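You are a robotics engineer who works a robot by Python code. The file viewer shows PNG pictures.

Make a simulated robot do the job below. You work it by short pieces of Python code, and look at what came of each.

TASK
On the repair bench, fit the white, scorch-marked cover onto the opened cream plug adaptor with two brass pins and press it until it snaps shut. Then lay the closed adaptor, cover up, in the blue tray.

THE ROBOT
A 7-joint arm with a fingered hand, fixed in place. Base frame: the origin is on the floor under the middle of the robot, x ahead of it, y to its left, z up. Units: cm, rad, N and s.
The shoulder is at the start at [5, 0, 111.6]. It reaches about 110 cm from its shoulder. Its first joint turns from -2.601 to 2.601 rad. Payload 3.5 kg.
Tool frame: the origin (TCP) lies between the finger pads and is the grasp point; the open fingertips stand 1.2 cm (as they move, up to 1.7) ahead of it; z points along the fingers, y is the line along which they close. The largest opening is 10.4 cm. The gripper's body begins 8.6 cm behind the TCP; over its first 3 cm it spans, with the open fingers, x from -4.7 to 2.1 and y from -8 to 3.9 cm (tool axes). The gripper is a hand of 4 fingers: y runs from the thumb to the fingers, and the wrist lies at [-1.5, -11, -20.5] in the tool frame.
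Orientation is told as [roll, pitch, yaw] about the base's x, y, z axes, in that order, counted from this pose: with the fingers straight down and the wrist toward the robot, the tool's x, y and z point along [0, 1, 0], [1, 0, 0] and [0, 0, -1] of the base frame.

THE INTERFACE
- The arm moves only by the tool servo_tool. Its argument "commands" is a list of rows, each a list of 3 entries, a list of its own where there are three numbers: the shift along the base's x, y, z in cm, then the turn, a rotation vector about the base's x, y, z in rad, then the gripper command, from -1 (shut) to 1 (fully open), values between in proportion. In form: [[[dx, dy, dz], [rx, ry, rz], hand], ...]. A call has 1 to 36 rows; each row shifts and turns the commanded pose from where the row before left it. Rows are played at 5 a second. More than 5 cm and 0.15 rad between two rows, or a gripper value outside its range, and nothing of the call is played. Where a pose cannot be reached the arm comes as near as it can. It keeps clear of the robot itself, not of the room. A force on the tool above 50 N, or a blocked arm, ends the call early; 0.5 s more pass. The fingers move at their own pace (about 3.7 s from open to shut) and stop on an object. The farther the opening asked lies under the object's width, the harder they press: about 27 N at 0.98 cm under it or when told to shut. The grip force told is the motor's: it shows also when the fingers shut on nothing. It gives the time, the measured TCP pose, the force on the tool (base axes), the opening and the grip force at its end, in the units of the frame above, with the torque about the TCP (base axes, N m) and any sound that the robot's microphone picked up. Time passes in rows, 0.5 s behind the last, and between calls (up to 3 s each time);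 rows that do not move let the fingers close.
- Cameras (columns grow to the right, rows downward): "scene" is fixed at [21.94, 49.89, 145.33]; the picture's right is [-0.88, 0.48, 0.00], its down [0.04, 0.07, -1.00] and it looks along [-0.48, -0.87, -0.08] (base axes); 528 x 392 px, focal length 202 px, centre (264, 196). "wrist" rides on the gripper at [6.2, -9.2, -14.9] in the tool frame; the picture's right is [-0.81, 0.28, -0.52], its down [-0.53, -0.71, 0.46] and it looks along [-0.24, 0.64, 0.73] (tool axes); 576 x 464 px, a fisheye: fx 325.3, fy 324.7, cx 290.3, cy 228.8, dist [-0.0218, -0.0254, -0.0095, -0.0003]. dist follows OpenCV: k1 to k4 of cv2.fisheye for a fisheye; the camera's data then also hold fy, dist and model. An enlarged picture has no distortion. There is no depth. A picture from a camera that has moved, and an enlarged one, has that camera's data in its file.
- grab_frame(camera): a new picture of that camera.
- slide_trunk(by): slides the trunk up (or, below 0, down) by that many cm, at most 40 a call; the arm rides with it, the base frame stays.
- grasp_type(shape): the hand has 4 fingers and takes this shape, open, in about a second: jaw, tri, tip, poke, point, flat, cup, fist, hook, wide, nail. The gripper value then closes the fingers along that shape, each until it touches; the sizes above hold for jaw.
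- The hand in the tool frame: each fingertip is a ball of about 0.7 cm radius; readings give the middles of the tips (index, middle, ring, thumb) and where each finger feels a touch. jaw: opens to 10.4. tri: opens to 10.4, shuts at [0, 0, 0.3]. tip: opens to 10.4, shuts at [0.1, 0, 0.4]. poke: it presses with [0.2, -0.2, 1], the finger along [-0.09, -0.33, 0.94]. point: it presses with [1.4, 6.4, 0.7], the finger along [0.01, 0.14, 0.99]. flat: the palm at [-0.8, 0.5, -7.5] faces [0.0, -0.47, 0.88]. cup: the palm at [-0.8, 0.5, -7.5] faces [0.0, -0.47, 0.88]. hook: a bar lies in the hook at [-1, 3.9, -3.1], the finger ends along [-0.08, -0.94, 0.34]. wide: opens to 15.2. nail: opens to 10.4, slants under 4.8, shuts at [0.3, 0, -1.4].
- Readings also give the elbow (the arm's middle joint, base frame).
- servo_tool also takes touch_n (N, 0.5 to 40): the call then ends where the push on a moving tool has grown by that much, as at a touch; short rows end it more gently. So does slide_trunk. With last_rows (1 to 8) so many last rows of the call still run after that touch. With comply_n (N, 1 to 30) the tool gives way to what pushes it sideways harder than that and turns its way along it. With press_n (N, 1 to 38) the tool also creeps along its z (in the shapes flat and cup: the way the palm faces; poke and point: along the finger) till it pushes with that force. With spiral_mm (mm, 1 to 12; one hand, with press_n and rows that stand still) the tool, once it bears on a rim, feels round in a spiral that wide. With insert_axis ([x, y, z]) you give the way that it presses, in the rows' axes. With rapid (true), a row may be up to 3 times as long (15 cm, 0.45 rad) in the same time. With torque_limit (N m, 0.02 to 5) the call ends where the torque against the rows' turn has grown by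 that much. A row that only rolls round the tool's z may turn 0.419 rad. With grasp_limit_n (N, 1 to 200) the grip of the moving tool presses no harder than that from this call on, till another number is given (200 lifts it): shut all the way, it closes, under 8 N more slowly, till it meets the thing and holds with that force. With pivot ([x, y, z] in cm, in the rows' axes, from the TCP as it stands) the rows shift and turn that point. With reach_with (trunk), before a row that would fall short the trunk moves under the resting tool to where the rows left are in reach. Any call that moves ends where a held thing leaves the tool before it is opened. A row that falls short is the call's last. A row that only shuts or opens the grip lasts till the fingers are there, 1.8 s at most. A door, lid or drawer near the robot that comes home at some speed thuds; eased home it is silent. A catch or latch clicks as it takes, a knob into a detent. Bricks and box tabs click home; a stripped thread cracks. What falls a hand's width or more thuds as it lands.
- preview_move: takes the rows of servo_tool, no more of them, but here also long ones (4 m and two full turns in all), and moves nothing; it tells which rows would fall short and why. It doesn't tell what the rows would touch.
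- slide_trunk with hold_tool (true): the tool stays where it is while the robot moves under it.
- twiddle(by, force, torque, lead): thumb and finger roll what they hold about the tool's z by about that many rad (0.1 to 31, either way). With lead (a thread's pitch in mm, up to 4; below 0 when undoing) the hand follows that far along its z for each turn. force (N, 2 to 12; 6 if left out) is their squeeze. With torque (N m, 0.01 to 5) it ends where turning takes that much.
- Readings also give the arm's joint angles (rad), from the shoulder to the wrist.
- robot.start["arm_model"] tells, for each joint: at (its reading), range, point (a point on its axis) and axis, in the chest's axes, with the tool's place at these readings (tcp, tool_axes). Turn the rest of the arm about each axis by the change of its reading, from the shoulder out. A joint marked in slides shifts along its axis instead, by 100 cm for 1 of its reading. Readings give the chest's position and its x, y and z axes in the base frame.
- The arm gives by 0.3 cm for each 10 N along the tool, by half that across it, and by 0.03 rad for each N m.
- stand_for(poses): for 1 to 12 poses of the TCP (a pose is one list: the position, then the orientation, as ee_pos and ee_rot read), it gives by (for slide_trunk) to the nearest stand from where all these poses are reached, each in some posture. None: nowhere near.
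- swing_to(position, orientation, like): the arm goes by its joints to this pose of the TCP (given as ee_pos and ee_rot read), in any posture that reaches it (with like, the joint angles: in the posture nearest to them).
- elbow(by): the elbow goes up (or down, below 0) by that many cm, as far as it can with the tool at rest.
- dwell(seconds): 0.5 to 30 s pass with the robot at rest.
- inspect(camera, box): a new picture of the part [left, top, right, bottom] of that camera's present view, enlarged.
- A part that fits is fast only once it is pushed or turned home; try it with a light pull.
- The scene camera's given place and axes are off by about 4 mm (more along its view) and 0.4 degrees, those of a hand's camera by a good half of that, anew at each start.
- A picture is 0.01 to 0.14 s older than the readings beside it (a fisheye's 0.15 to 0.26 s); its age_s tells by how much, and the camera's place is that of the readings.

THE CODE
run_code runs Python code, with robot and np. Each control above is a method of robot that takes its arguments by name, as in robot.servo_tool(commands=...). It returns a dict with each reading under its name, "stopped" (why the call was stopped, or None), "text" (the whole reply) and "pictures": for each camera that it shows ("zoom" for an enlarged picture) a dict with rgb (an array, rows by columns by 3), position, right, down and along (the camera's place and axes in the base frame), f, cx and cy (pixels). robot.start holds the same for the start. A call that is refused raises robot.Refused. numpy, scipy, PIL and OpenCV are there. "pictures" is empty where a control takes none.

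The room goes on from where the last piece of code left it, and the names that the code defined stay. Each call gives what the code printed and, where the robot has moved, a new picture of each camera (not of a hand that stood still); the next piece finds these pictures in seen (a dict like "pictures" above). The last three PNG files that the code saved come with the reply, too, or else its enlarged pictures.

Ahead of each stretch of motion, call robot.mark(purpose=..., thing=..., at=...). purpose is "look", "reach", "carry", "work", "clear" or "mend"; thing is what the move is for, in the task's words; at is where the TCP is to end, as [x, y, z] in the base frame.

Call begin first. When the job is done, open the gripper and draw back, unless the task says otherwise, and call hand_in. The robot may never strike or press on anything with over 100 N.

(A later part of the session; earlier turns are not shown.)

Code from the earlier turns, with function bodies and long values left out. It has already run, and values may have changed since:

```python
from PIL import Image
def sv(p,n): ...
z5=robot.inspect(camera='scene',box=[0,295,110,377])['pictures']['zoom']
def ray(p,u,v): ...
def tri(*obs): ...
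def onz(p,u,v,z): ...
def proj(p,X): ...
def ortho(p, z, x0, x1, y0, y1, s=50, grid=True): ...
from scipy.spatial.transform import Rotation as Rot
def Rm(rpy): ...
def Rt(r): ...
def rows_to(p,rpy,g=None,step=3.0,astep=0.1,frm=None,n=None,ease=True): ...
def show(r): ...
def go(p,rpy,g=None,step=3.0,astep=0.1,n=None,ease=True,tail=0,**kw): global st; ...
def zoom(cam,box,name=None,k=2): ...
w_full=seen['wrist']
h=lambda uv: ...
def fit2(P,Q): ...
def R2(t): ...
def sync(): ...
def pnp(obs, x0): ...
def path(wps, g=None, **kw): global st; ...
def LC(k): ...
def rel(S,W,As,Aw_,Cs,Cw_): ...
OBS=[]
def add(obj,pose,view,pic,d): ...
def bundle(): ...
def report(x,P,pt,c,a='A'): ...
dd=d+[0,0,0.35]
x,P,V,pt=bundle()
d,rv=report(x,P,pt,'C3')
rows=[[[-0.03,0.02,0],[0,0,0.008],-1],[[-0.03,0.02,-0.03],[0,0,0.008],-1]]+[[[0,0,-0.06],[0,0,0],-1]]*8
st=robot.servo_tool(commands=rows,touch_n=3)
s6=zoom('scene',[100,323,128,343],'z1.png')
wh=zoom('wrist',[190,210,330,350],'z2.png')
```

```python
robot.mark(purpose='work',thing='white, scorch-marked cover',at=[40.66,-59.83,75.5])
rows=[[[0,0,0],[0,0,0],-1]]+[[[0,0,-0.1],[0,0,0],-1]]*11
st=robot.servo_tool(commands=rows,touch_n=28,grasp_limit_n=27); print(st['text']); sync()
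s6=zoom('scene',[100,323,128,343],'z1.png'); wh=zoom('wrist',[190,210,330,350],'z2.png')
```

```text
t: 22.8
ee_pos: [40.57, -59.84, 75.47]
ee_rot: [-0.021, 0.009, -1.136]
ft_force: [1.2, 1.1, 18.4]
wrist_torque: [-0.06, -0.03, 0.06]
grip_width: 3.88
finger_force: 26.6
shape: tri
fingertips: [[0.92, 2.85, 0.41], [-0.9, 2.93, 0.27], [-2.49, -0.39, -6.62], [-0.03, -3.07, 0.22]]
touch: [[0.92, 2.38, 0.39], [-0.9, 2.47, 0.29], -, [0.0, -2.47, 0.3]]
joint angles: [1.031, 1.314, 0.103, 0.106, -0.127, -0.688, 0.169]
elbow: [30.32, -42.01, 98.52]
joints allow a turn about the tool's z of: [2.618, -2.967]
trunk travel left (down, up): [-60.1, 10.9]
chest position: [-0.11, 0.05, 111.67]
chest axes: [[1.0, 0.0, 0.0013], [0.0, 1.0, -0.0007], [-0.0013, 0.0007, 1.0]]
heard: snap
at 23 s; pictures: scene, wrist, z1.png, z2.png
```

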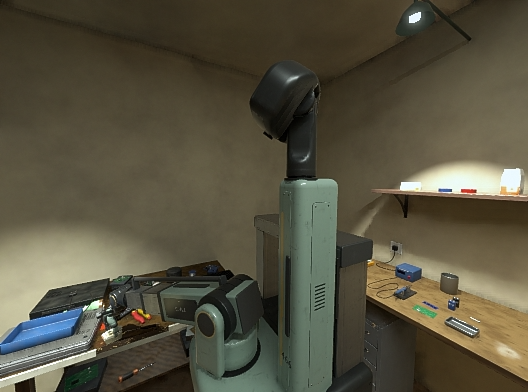

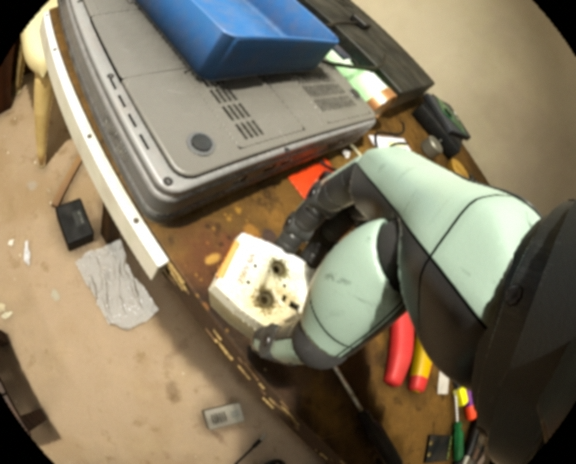

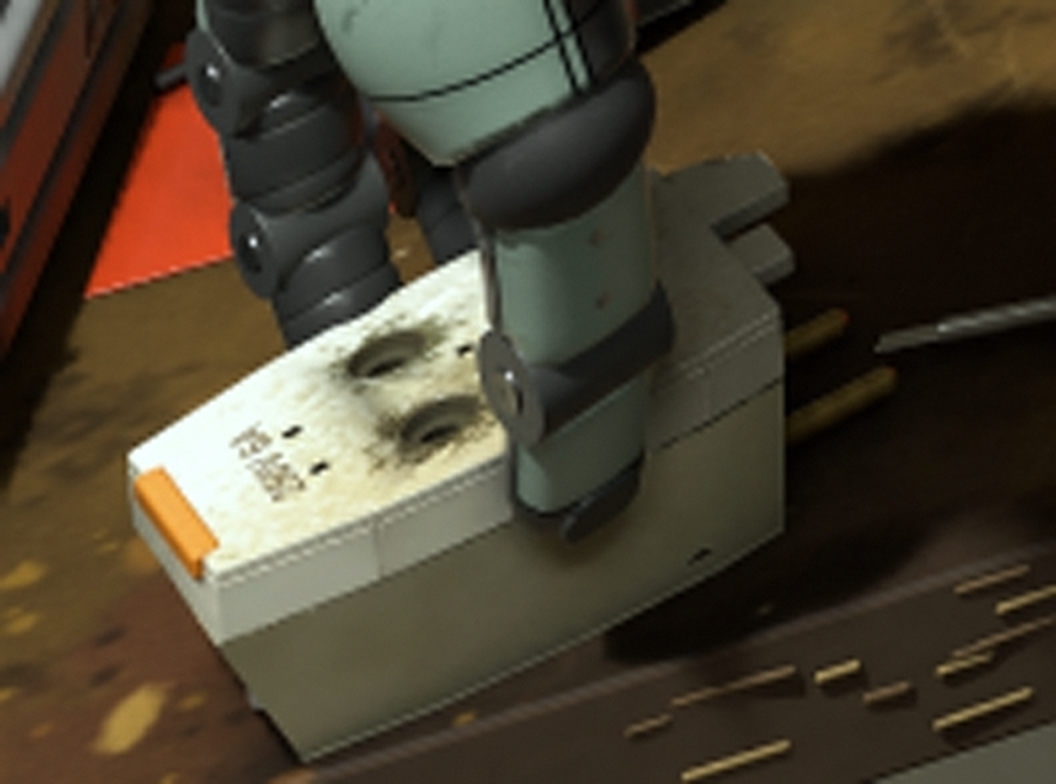

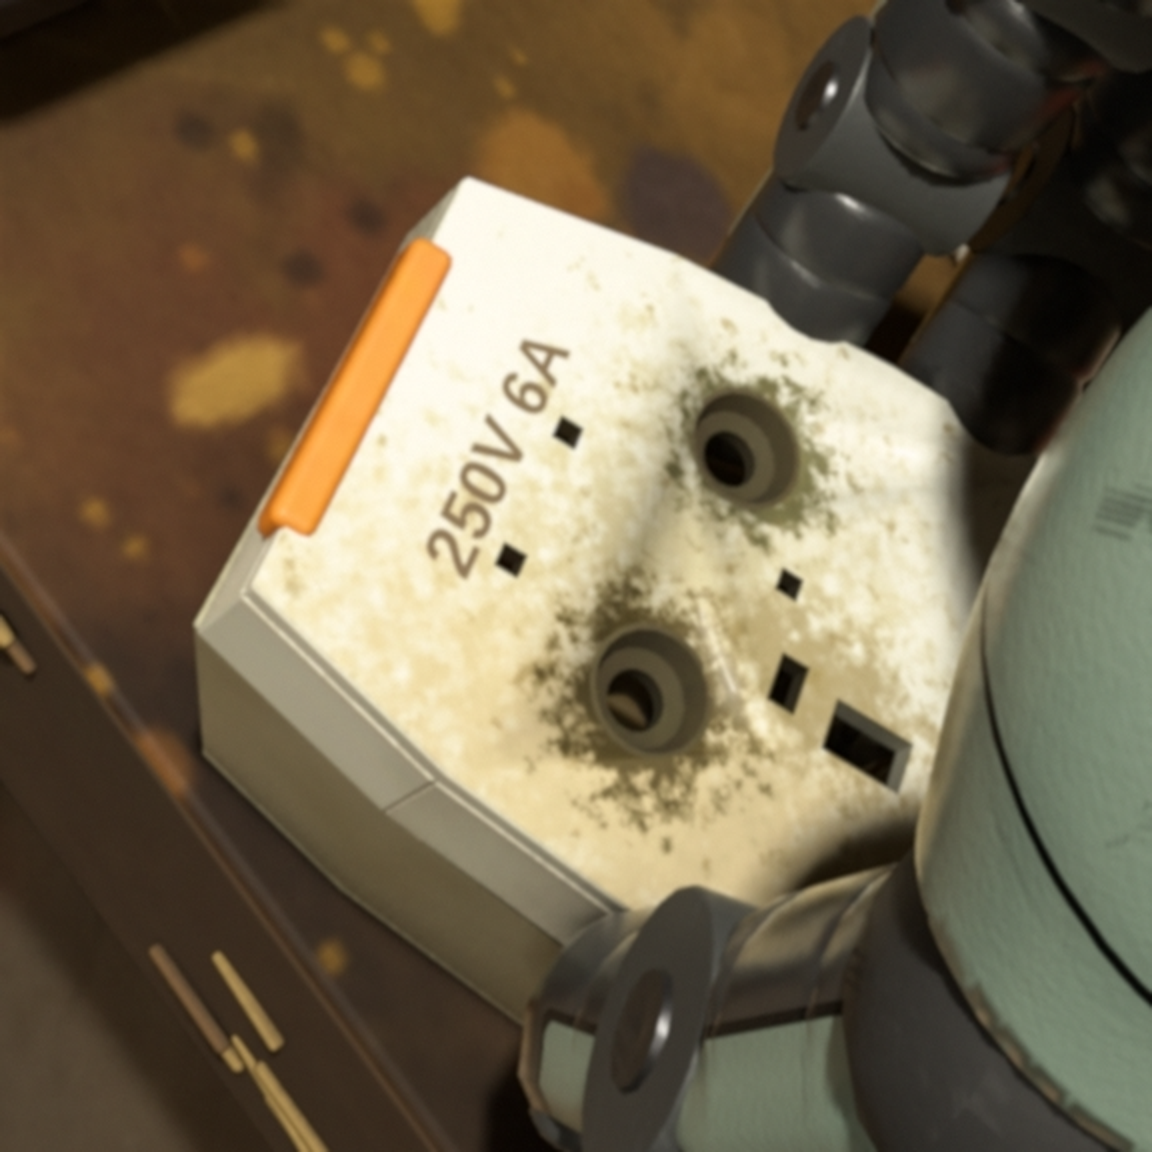

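```python
nvec=np.array([-np.sin(0.42),np.cos(0.42),0])
rows=[[[0,0,-0.07],(-nvec*0.006).tolist(),-1]]*7
st=robot.servo_tool(commands=rows,touch_n=13); print(st['text']); sync()
s6=zoom('scene',[100,323,128,343],'z1.png'); wh=zoom('wrist',[190,210,330,350],'z2.png')
```

```text
t: 24.6
ee_pos: [40.54, -59.95, 75.29]
ee_rot: [0.017, 0.005, -1.139]
ft_force: [1.1, -1.5, 24.8]
wrist_torque: [-0.03, 0.03, -0.01]
grip_width: 4.06
finger_force: 27.0
shape: tri
fingertips: [[0.92, 2.7, 0.26], [-0.86, 2.93, 0.32], [-2.49, -0.39, -6.62], [-0.03, -3.07, 0.22]]
touch: [[0.92, 2.31, 0.28], [-0.79, 2.51, 0.28], -, [-0.02, -2.62, 0.24]]
joint angles: [1.045, 1.311, 0.103, 0.106, -0.07, -0.674, 0.138]
elbow: [29.4, -42.56, 98.37]
joints allow a turn about the tool's z of: [2.793, -2.967]
trunk travel left (down, up): [-60.1, 10.9]
chest position: [-0.15, 0.09, 111.67]
chest axes: [[1.0, -0.0001, 0.0017], [0.0001, 1.0, -0.0011], [-0.0017, 0.0011, 1.0]]
at 25 s; pictures: scene, wrist, z1.png, z2.png
```

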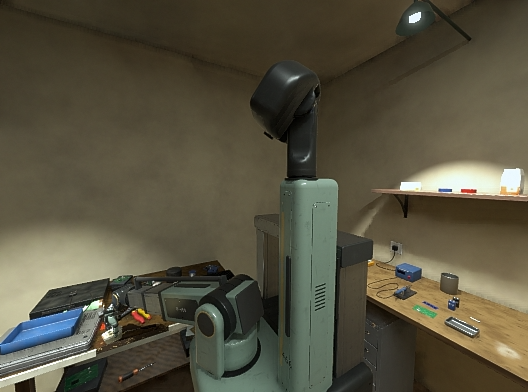

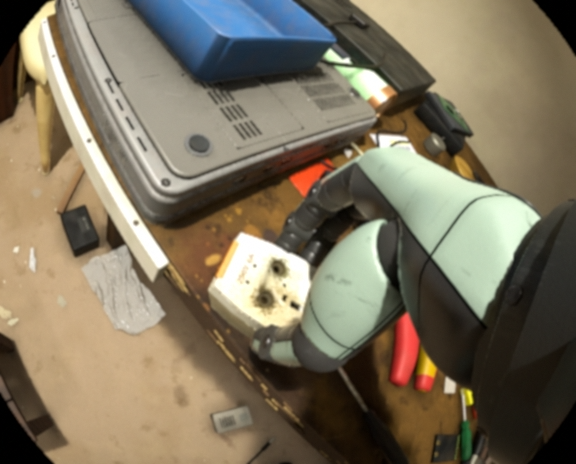

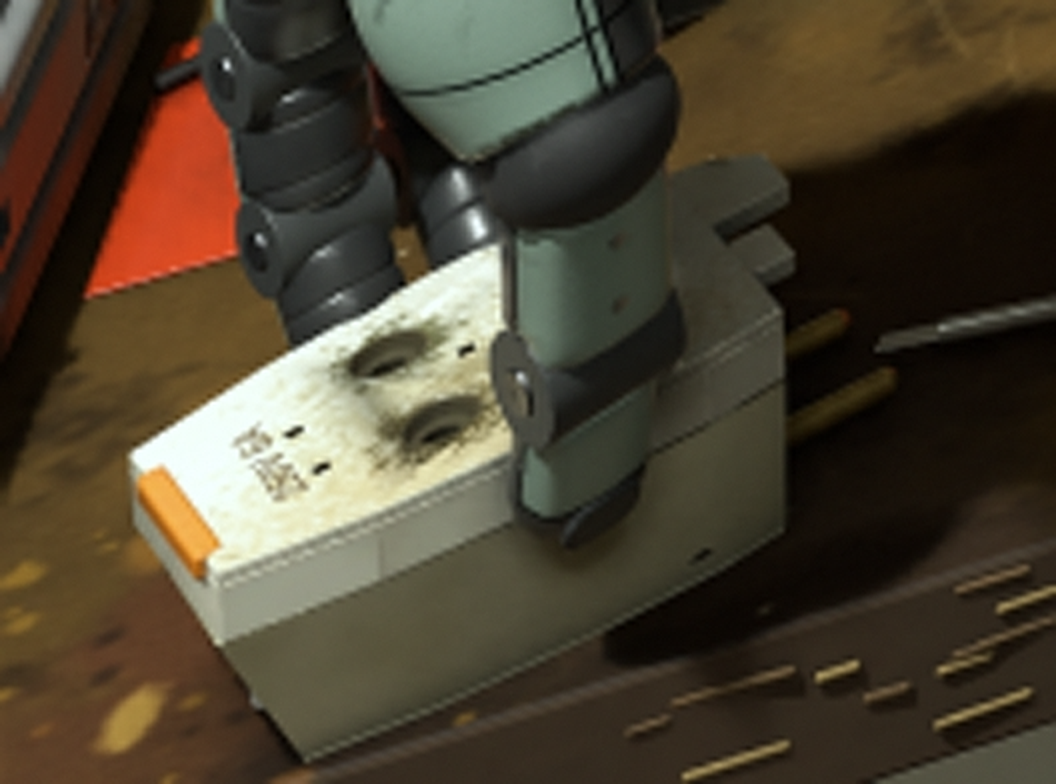

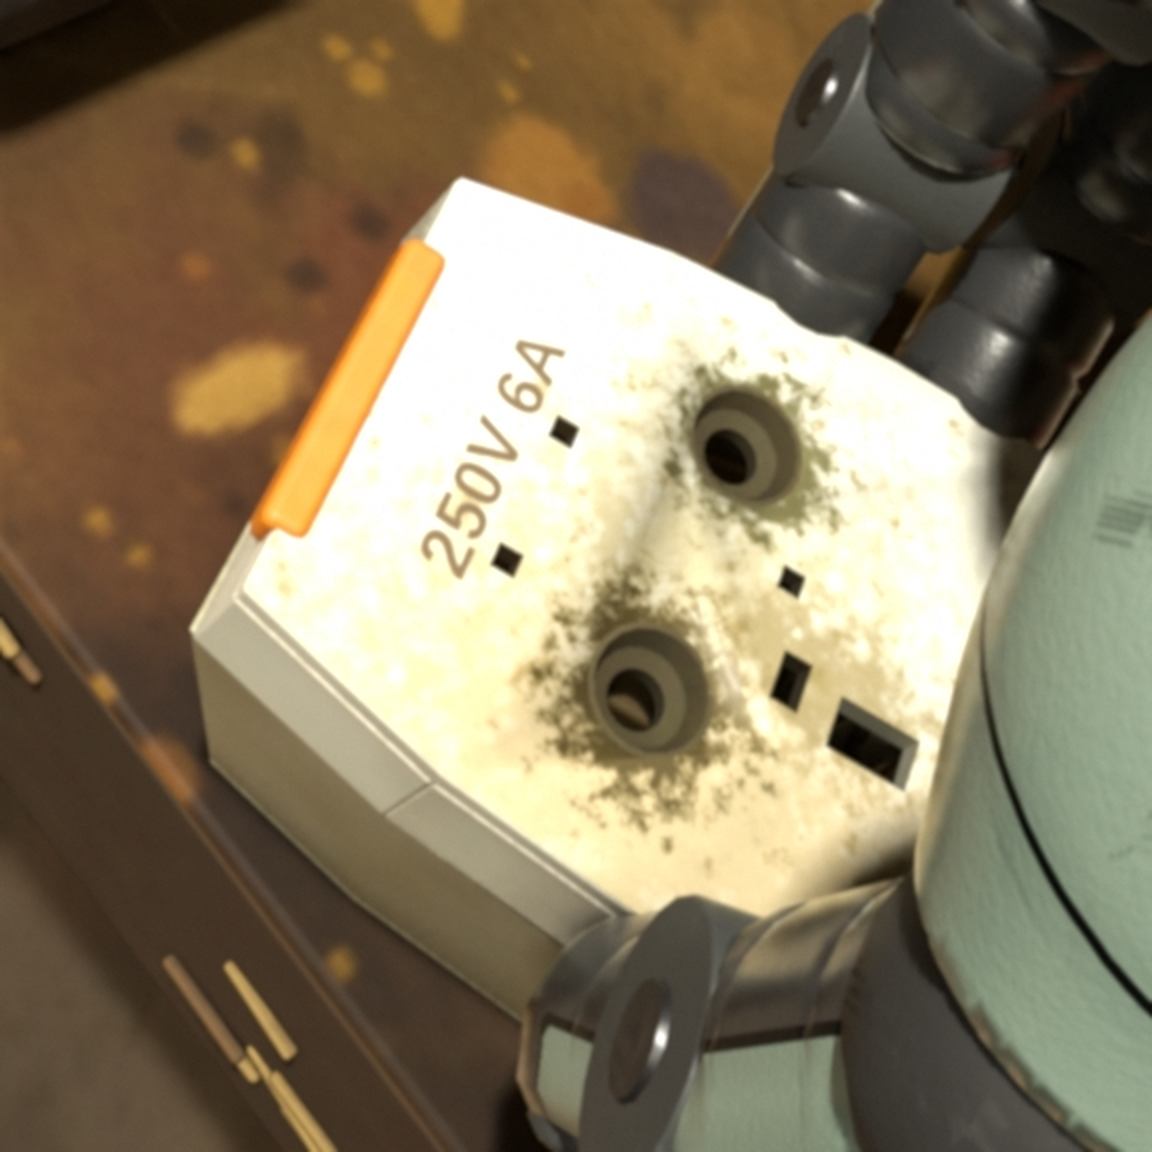

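```python
sA=zoom('scene',[112,325,126,337])
rows=[[[0,0,-0.1],(-nvec*0.003).tolist(),-1]]*6
st=robot.servo_tool(commands=rows,touch_n=12); print(st['text']); sync()
sB=zoom('scene',[112,325,126,337])
crop=lambda z: np.array(Image.fromarray(np.clip(z['rgb'][90:270,190:350].astype(float)*2,0,255).astype(np.uint8)).resize((640,720),Image.BICUBIC))
Image.fromarray(np.hstack([crop(sA),crop(sB)])).save('z3.png')
s6=zoom('scene',[100,323,128,343],'z1.png'); wh=zoom('wrist',[190,210,330,350],'z2.png')
```

```text
t: 26.3
ee_pos: [40.68, -59.98, 75.18]
ee_rot: [0.033, 0.004, -1.14]
ft_force: [-0.3, -2.1, 32.8]
wrist_torque: [-0.08, -0.01, 0.0]
grip_width: 4.08
finger_force: 26.8
shape: tri
fingertips: [[0.92, 2.7, 0.26], [-0.8, 2.74, 0.17], [-2.49, -0.39, -6.62], [-0.03, -3.07, 0.22]]
touch: [[0.92, 2.29, 0.24], [-0.79, 2.41, 0.18], -, [-0.02, -2.53, 0.18]]
joint angles: [1.049, 1.306, 0.103, 0.106, -0.047, -0.665, 0.127]
elbow: [29.61, -42.59, 98.09]
joints allow a turn about the tool's z of: [2.793, -2.967]
trunk travel left (down, up): [-60.1, 10.9]
chest position: [-0.25, 0.02, 111.49]
chest axes: [[1.0, 0.0, 0.002], [0.0, 1.0, -0.0015], [-0.002, 0.0015, 1.0]]
at 26 s; pictures: scene, wrist, z3.png, z1.png, z2.png
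```

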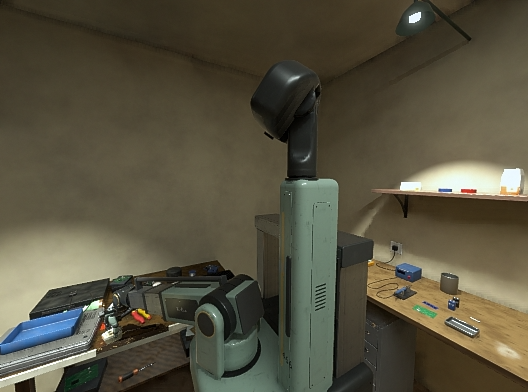

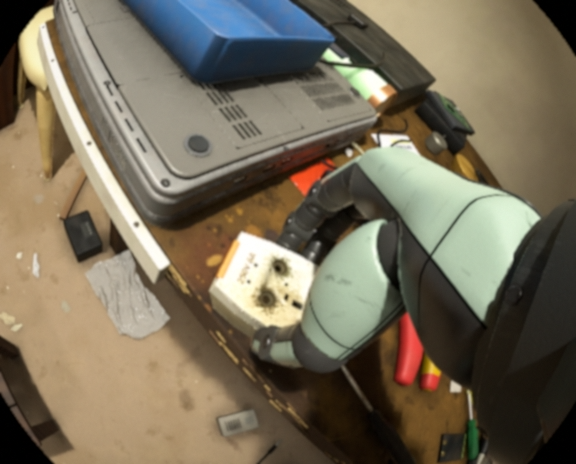

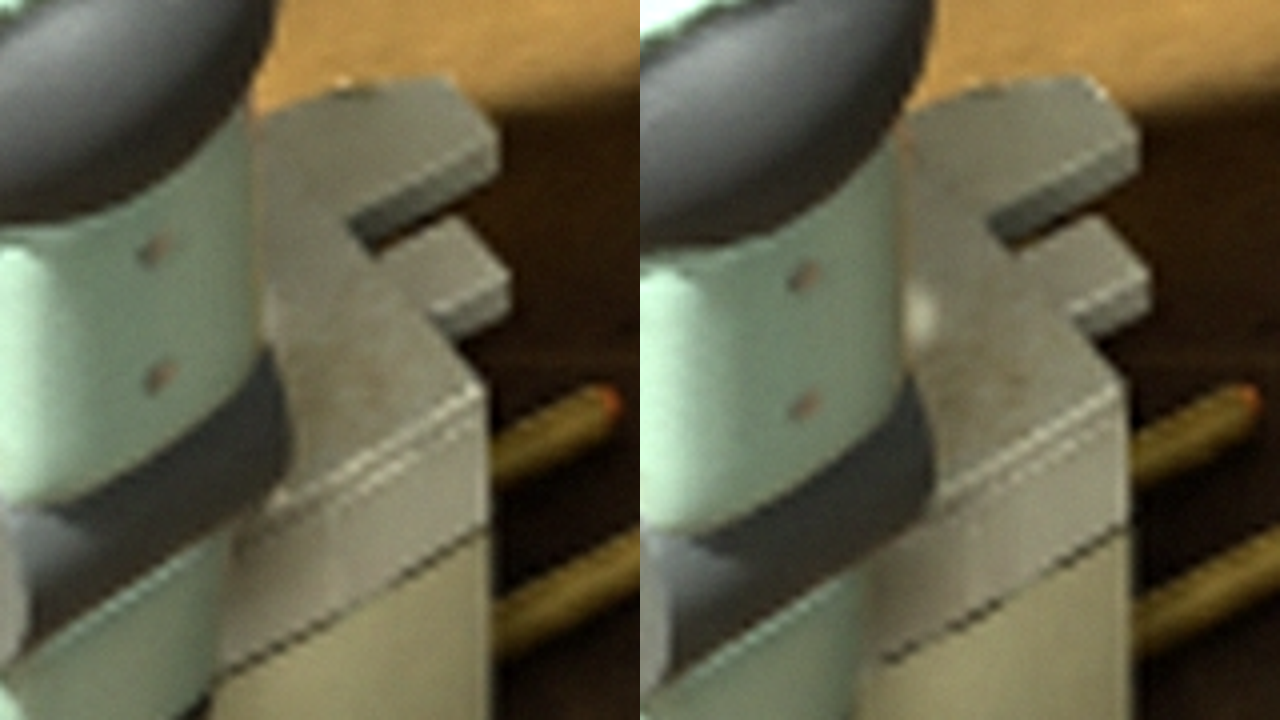

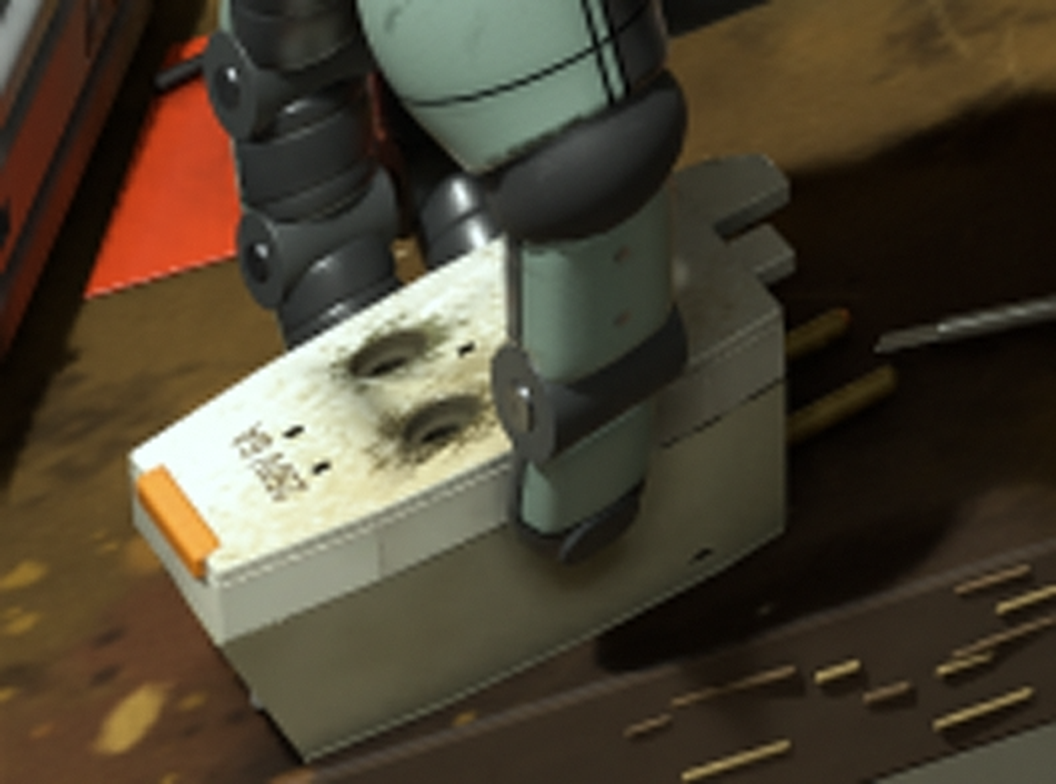

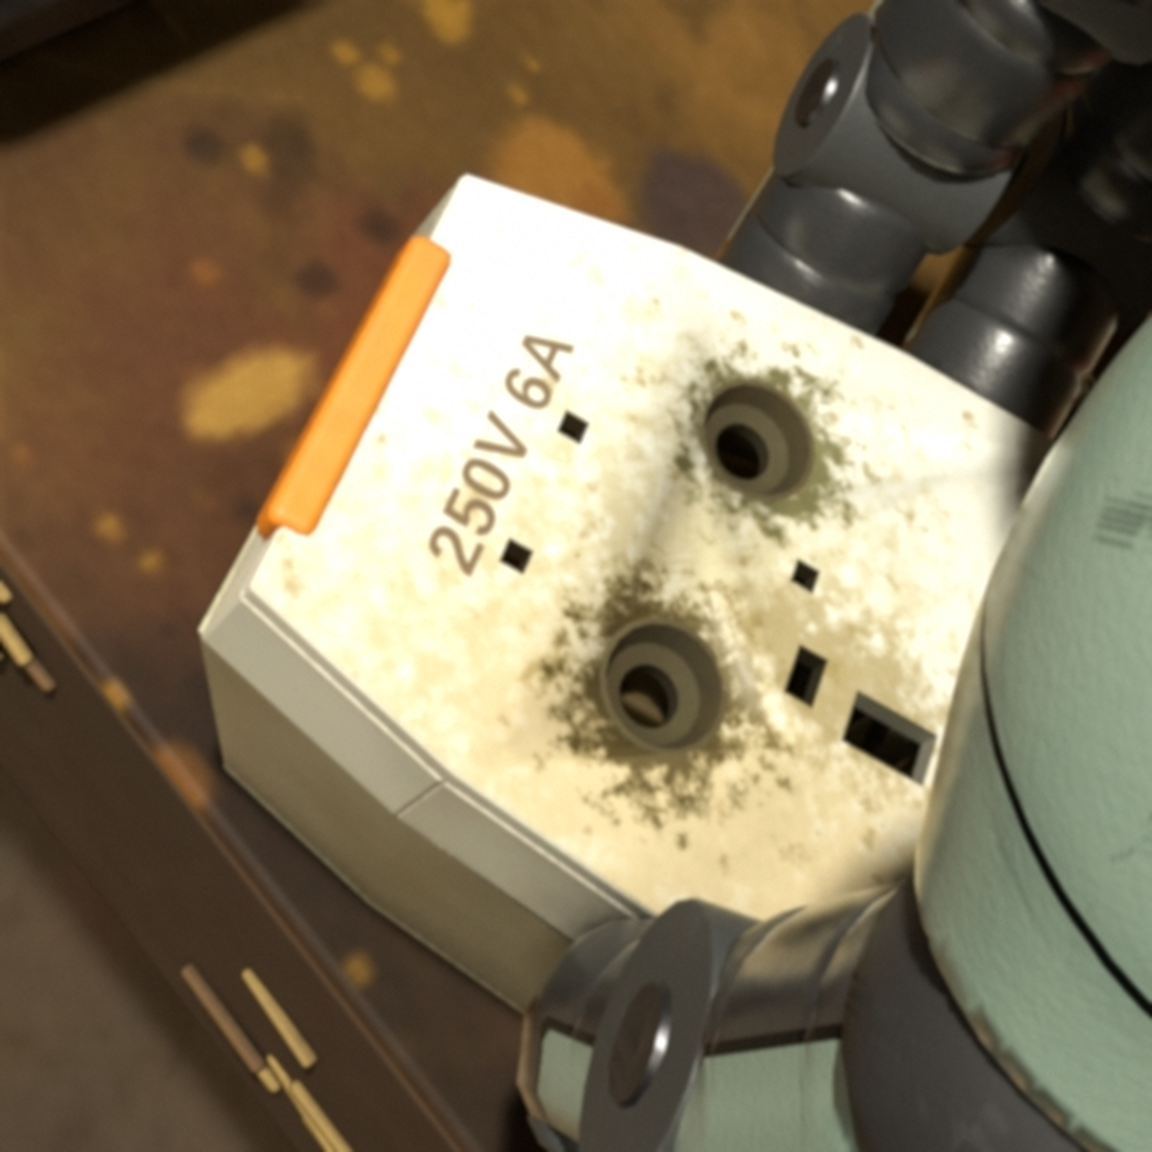

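```python
print(tri((z5,350,150),(w_full,188,74)),tri((z5,395,64),(w_full,322,110)),tri((z5,350,195),(w_full,177,107)))
robot.mark(purpose='work',thing='closed adaptor',at=[40.65,-59.95,76.3])
rv=Rot.from_matrix(Rm([0.02,0.003,-1.14])@Rm(st['ee_rot']).T).as_rotvec()
st=robot.servo_tool(commands=[[[0,0,0.4],[0,0,0],-1]]*7); print(st['text']); sync()
s6=zoom('scene',[100,323,128,343],'z1.png'); wh=zoom('wrist',[190,210,330,350],'z2.png')
```

```text
(array([ 54.76, -63.31,  81.52]), [0.16, 0.16]) (array([ 54.81, -77.39,  81.53]), [0.11, 0.11]) (array([ 55.19, -63.68,  77.12]), [0.28, 0.28])
t: 28.0
ee_pos: [40.64, -59.96, 76.29]
ee_rot: [0.03, 0.018, -1.138]
ft_force: [0.3, 0.3, -1.2]
wrist_torque: [0.01, -0.03, -0.01]
grip_width: 4.03
finger_force: 26.4
shape: tri
fingertips: [[0.92, 2.7, 0.26], [-0.78, 2.91, 0.31], [-2.49, -0.39, -6.62], [-0.03, -3.07, 0.22]]
touch: [[0.79, 2.33, 0.32], [-0.82, 2.54, 0.26], -, [-0.07, -2.52, 0.28]]
joint angles: [1.051, 1.328, 0.101, 0.105, -0.044, -0.702, 0.122]
elbow: [29.75, -42.66, 98.97]
joints allow a turn about the tool's z of: [2.618, -2.793]
trunk travel left (down, up): [-60.1, 10.9]
chest position: [-0.14, -0.06, 111.45]
chest axes: [[1.0, 0.0, 0.0007], [0.0, 1.0, 0.0004], [-0.0007, -0.0004, 1.0]]
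at 28 s; pictures: scene, wrist, z1.png, z2.png
```

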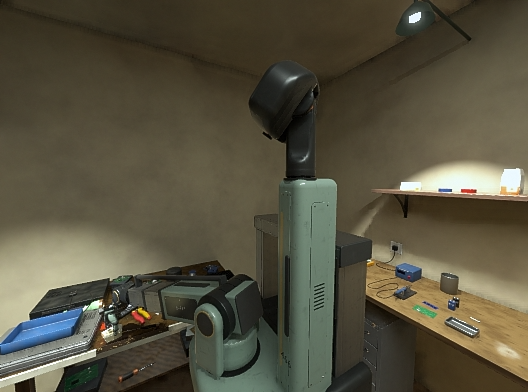

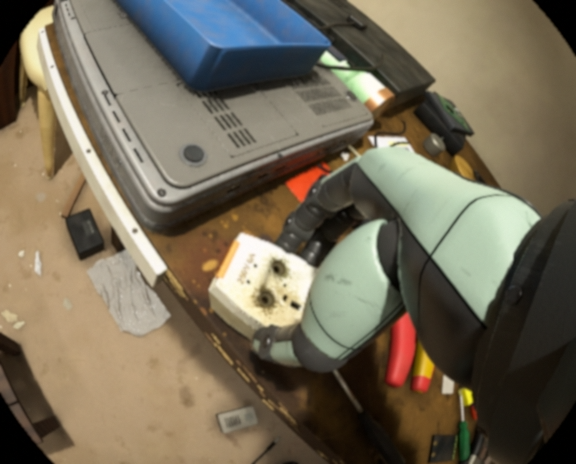

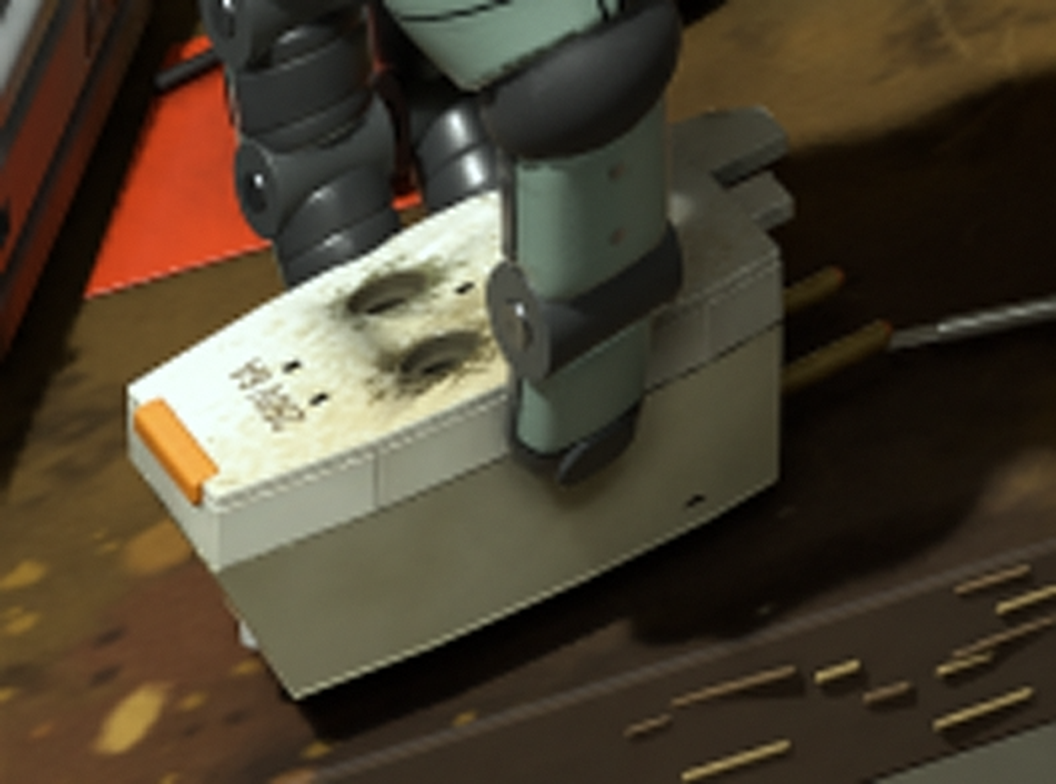

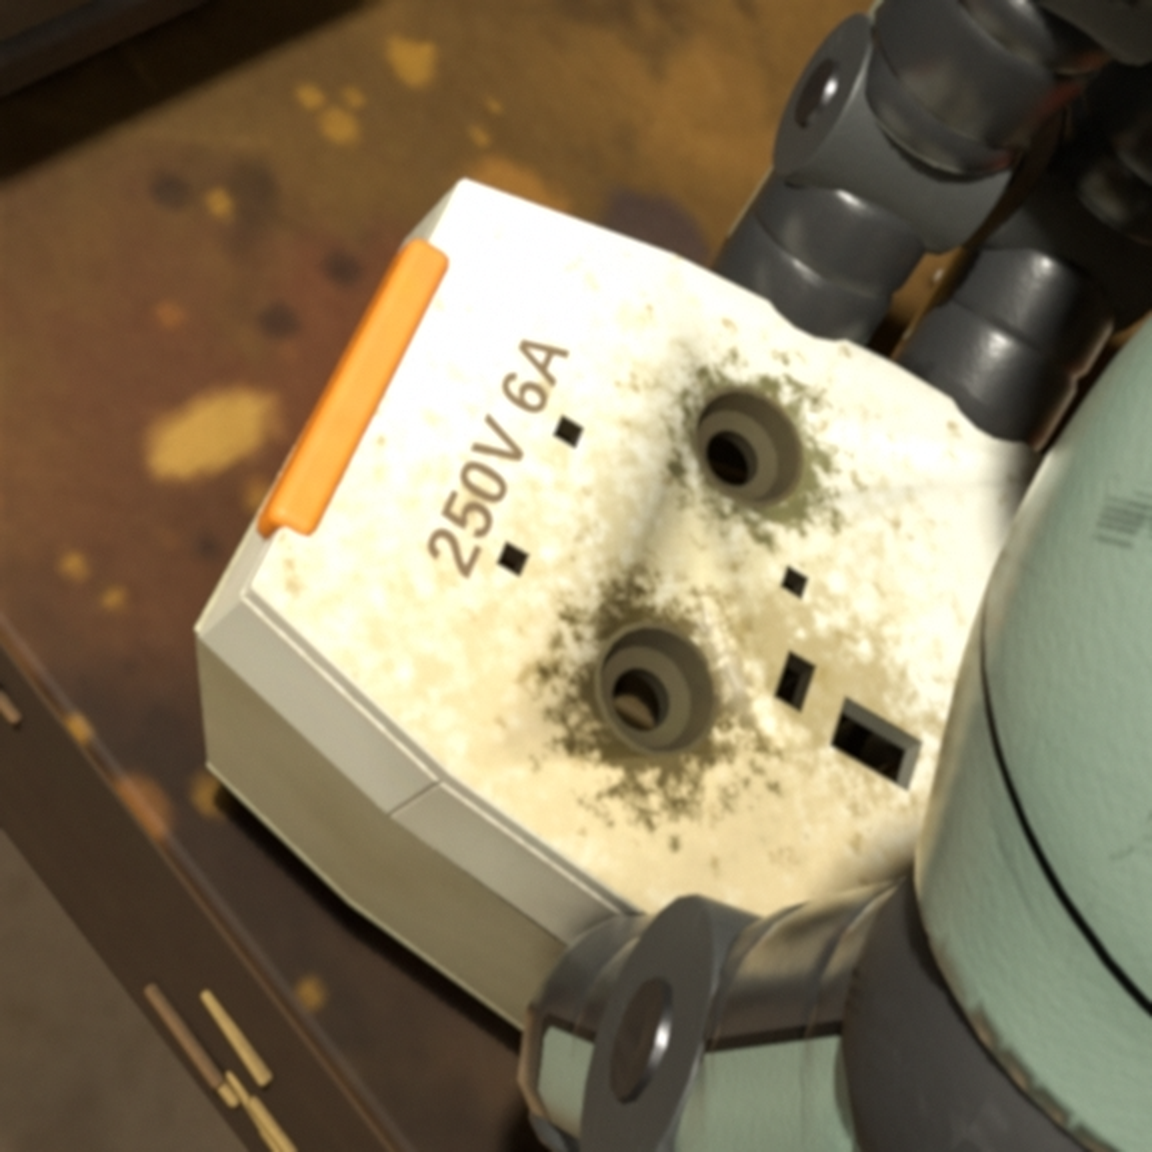

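```python
from scipy.interpolate import PchipInterpolator as PC
p0=np.array(st['ee_pos']); r0=np.array(st['ee_rot']); r1=np.array([-0.005,0.012,-1.138]); Tg=np.array([64.0,-70.8])
k=[0,3,6,9,12,15,18,20,22]
S=PC(k,[0,0.0,0.08,0.3,0.58,0.84,0.98,1,1]); Z=PC(k,[p0[2],80,85,87.5,87.7,87.3,85.5,83.2,82])
wps=[([*(p0[:2]+(Tg-p0[:2])*S(i)),float(Z(i))],r0+(r1-r0)*S(i)) for i in range(1,23)]
rows=[];p=p0
for q,_ in wps+[([*Tg,79.3],0)]: rows.append([(np.array(q)-p).tolist(),[0,0,0],-1]);p=np.array(q)
pv=robot.preview_move(commands=rows)['text']; print(pv)
if 'every row is in reach' in pv:
    robot.mark(purpose='carry',thing='closed adaptor',at=[64.0,-70.8,80.2])
    path(wps)
    s7=zoom('scene',[0,280,110,365],'z1.png')
```

```text
every row is in reach
fingertips at the last pose, as now bent (base frame): [[66.0, -72.8, 79.1], [64.5, -73.7, 79.0], [61.4, -71.6, 85.9], [62.8, -68.0, 79.1]]
t: 33.3
ee_pos: [64.07, -70.7, 82.15]
ee_rot: [-0.002, 0.011, -1.138]
ft_force: [0.9, -0.5, 0.1]
wrist_torque: [0.0, -0.01, 0.01]
grip_width: 3.97
finger_force: 27.4
shape: tri
fingertips: [[0.94, 2.62, 0.39], [-0.78, 2.91, 0.31], [-2.49, -0.39, -6.62], [-0.03, -3.07, 0.22]]
touch: [[0.89, 2.32, 0.38], [-0.82, 2.53, 0.32], -, [-0.02, -2.61, 0.32]]
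joint angles: [0.857, 1.463, 0.208, 0.211, -0.222, -0.86, 0.374]
elbow: [51.71, -54.06, 104.04]
joints allow a turn about the tool's z of: [0.873, -1.047]
trunk travel left (down, up): [-60.1, 10.9]
chest position: [-0.11, -0.09, 111.45]
chest axes: [[1.0, 0.0, 0.0003], [0.0, 1.0, 0.0006], [-0.0003, -0.0006, 1.0]]
at 33 s; pictures: scene, wrist, z1.png
```

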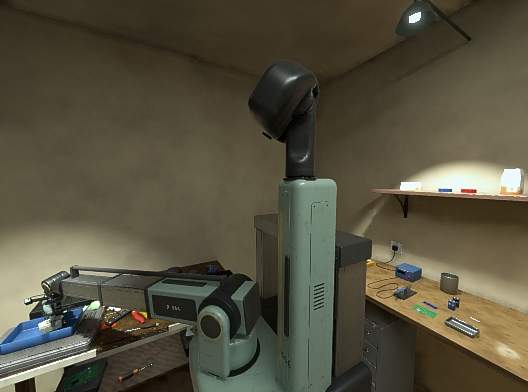

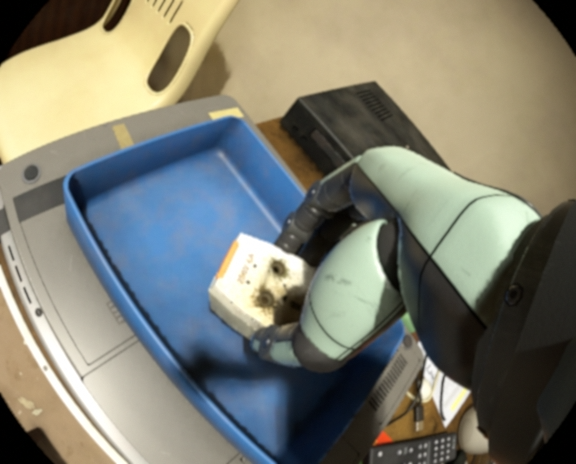

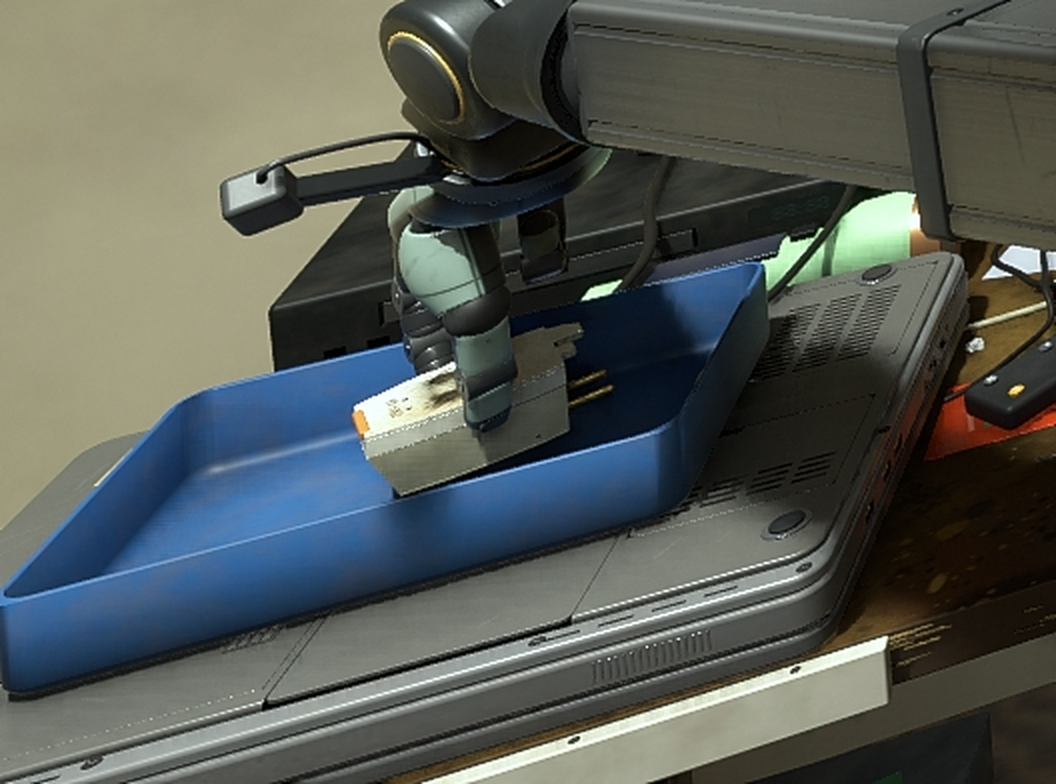

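```python
st=robot.servo_tool(commands=[[[0,0,-0.3],[0,0,0],-1]]*4+[[[0,0,-0.15],[0,0,0],-1]]*14,touch_n=3); print(st['text']); sync()
s7=zoom('scene',[20,300,85,350],'z1.png')
```

```text
t: 36.2
ee_pos: [64.0, -70.76, 80.11]
ee_rot: [-0.003, 0.012, -1.136]
ft_force: [0.6, -0.3, 0.6]
wrist_torque: [0.0, 0.0, 0.01]
grip_width: 3.97
finger_force: 27.5
shape: tri
fingertips: [[0.94, 2.62, 0.39], [-0.78, 2.91, 0.31], [-2.49, -0.39, -6.62], [-0.03, -3.07, 0.22]]
touch: [[0.84, 2.33, 0.35], [-0.79, 2.47, 0.32], -, [-0.04, -2.58, 0.31]]
joint angles: [0.857, 1.442, 0.208, 0.213, -0.227, -0.841, 0.379]
elbow: [51.66, -54.04, 102.38]
joints allow a turn about the tool's z of: [0.698, -1.047]
trunk travel left (down, up): [-60.1, 10.9]
chest position: [-0.11, -0.08, 111.45]
chest axes: [[1.0, 0.0, 0.0004], [0.0, 1.0, 0.0005], [-0.0004, -0.0005, 1.0]]
stopped in row 12: the force on the tool changed by as much as was asked; the commanded pose now lies on the row's line, as far along as the tool got
at 36 s; pictures: scene, wrist, z1.png
```

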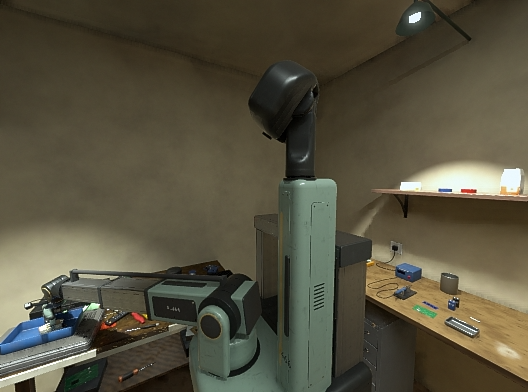

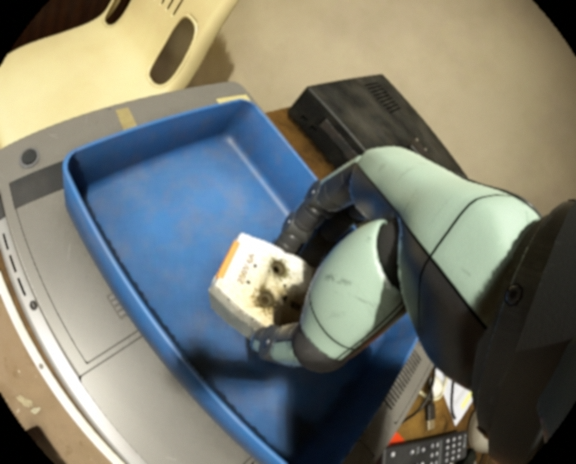

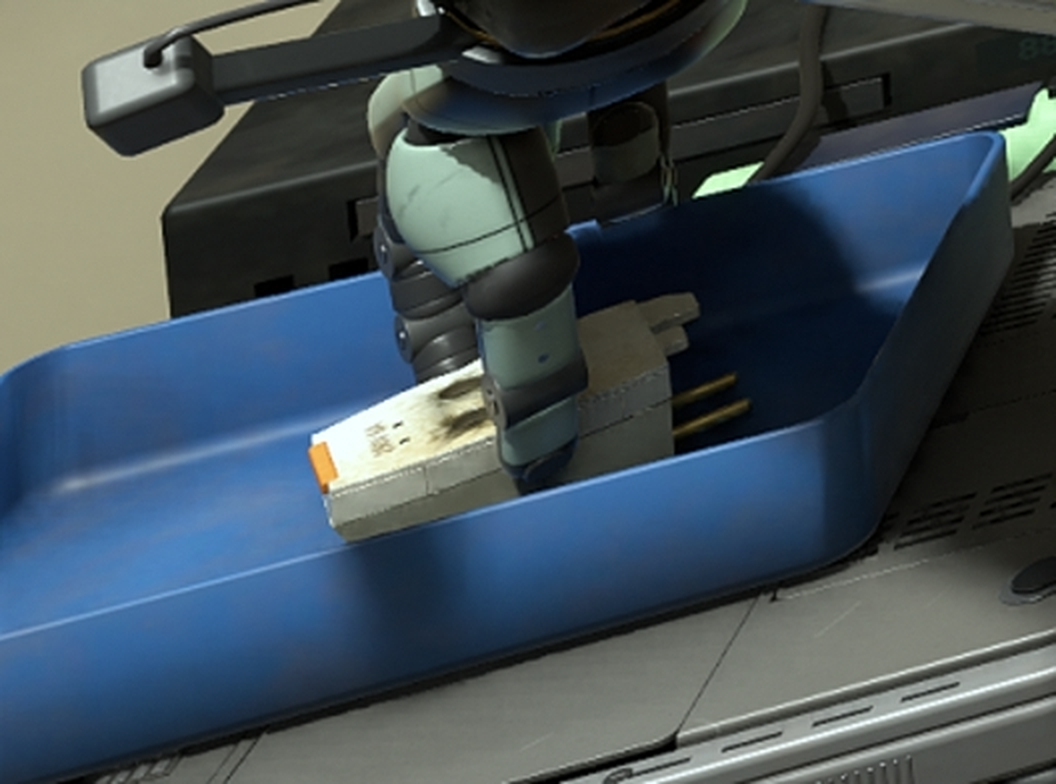

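```python
robot.mark(purpose='clear',thing='closed adaptor',at=[61,-67.5,95])
rows=[[[0,0,0],[0,0,0],0.25]]*2+[[[0,0,0.6],[0,0,0],0.25],[[0,0,1.4],[0,0,0],0.25],[[0,0,2],[0,0,0],0.3],[[-0.3,0.3,2.5],[0,0,0],0.45],[[-0.6,0.6,2.5],[0,0,0],0.6],[[-0.7,0.8,2.5],[0,0,0],0.75],[[-0.7,0.8,2],[0,0,0],0.9],[[-0.5,0.5,1],[0,0,0],1],[[-0.2,0.2,0.4],[0,0,0],1]]
st=robot.servo_tool(commands=rows); print(st['text'])
s7=zoom('scene',[32,315,68,341],'z1.png')
w=robot.grab_frame(camera='wrist')['pictures']['wrist']; u,v=proj(w,[64,-70.8,80])[0]
zoom('wrist',[int(u-60),int(v-60),int(u+60),int(v+60)],'z2.png')
zoom('scene',[0,250,200,392],'z3.png');
```

```text
t: 39.9
ee_pos: [61.15, -67.42, 94.97]
ee_rot: [-0.003, 0.012, -1.136]
ft_force: [-0.9, 0.6, -0.9]
wrist_torque: [0.02, 0.0, 0.0]
grip_width: 9.61
finger_force: 0.1
shape: tri
fingertips: [[0.96, 5.88, 0.37], [-0.73, 5.82, 0.4], [-2.53, -0.77, -5.64], [0.03, -5.94, 0.14]]
joint angles: [0.857, 1.625, 0.183, 0.187, -0.197, -1.021, 0.332]
elbow: [49.04, -50.38, 114.88]
joints allow a turn about the tool's z of: [1.222, -1.571]
trunk travel left (down, up): [-60.1, 10.9]
chest position: [-0.12, -0.07, 111.45]
chest axes: [[1.0, 0.0, 0.0004], [0.0, 1.0, 0.0005], [-0.0004, -0.0005, 1.0]]
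at 43 s; pictures: scene, wrist, z1.png, z2.png, z3.png
```

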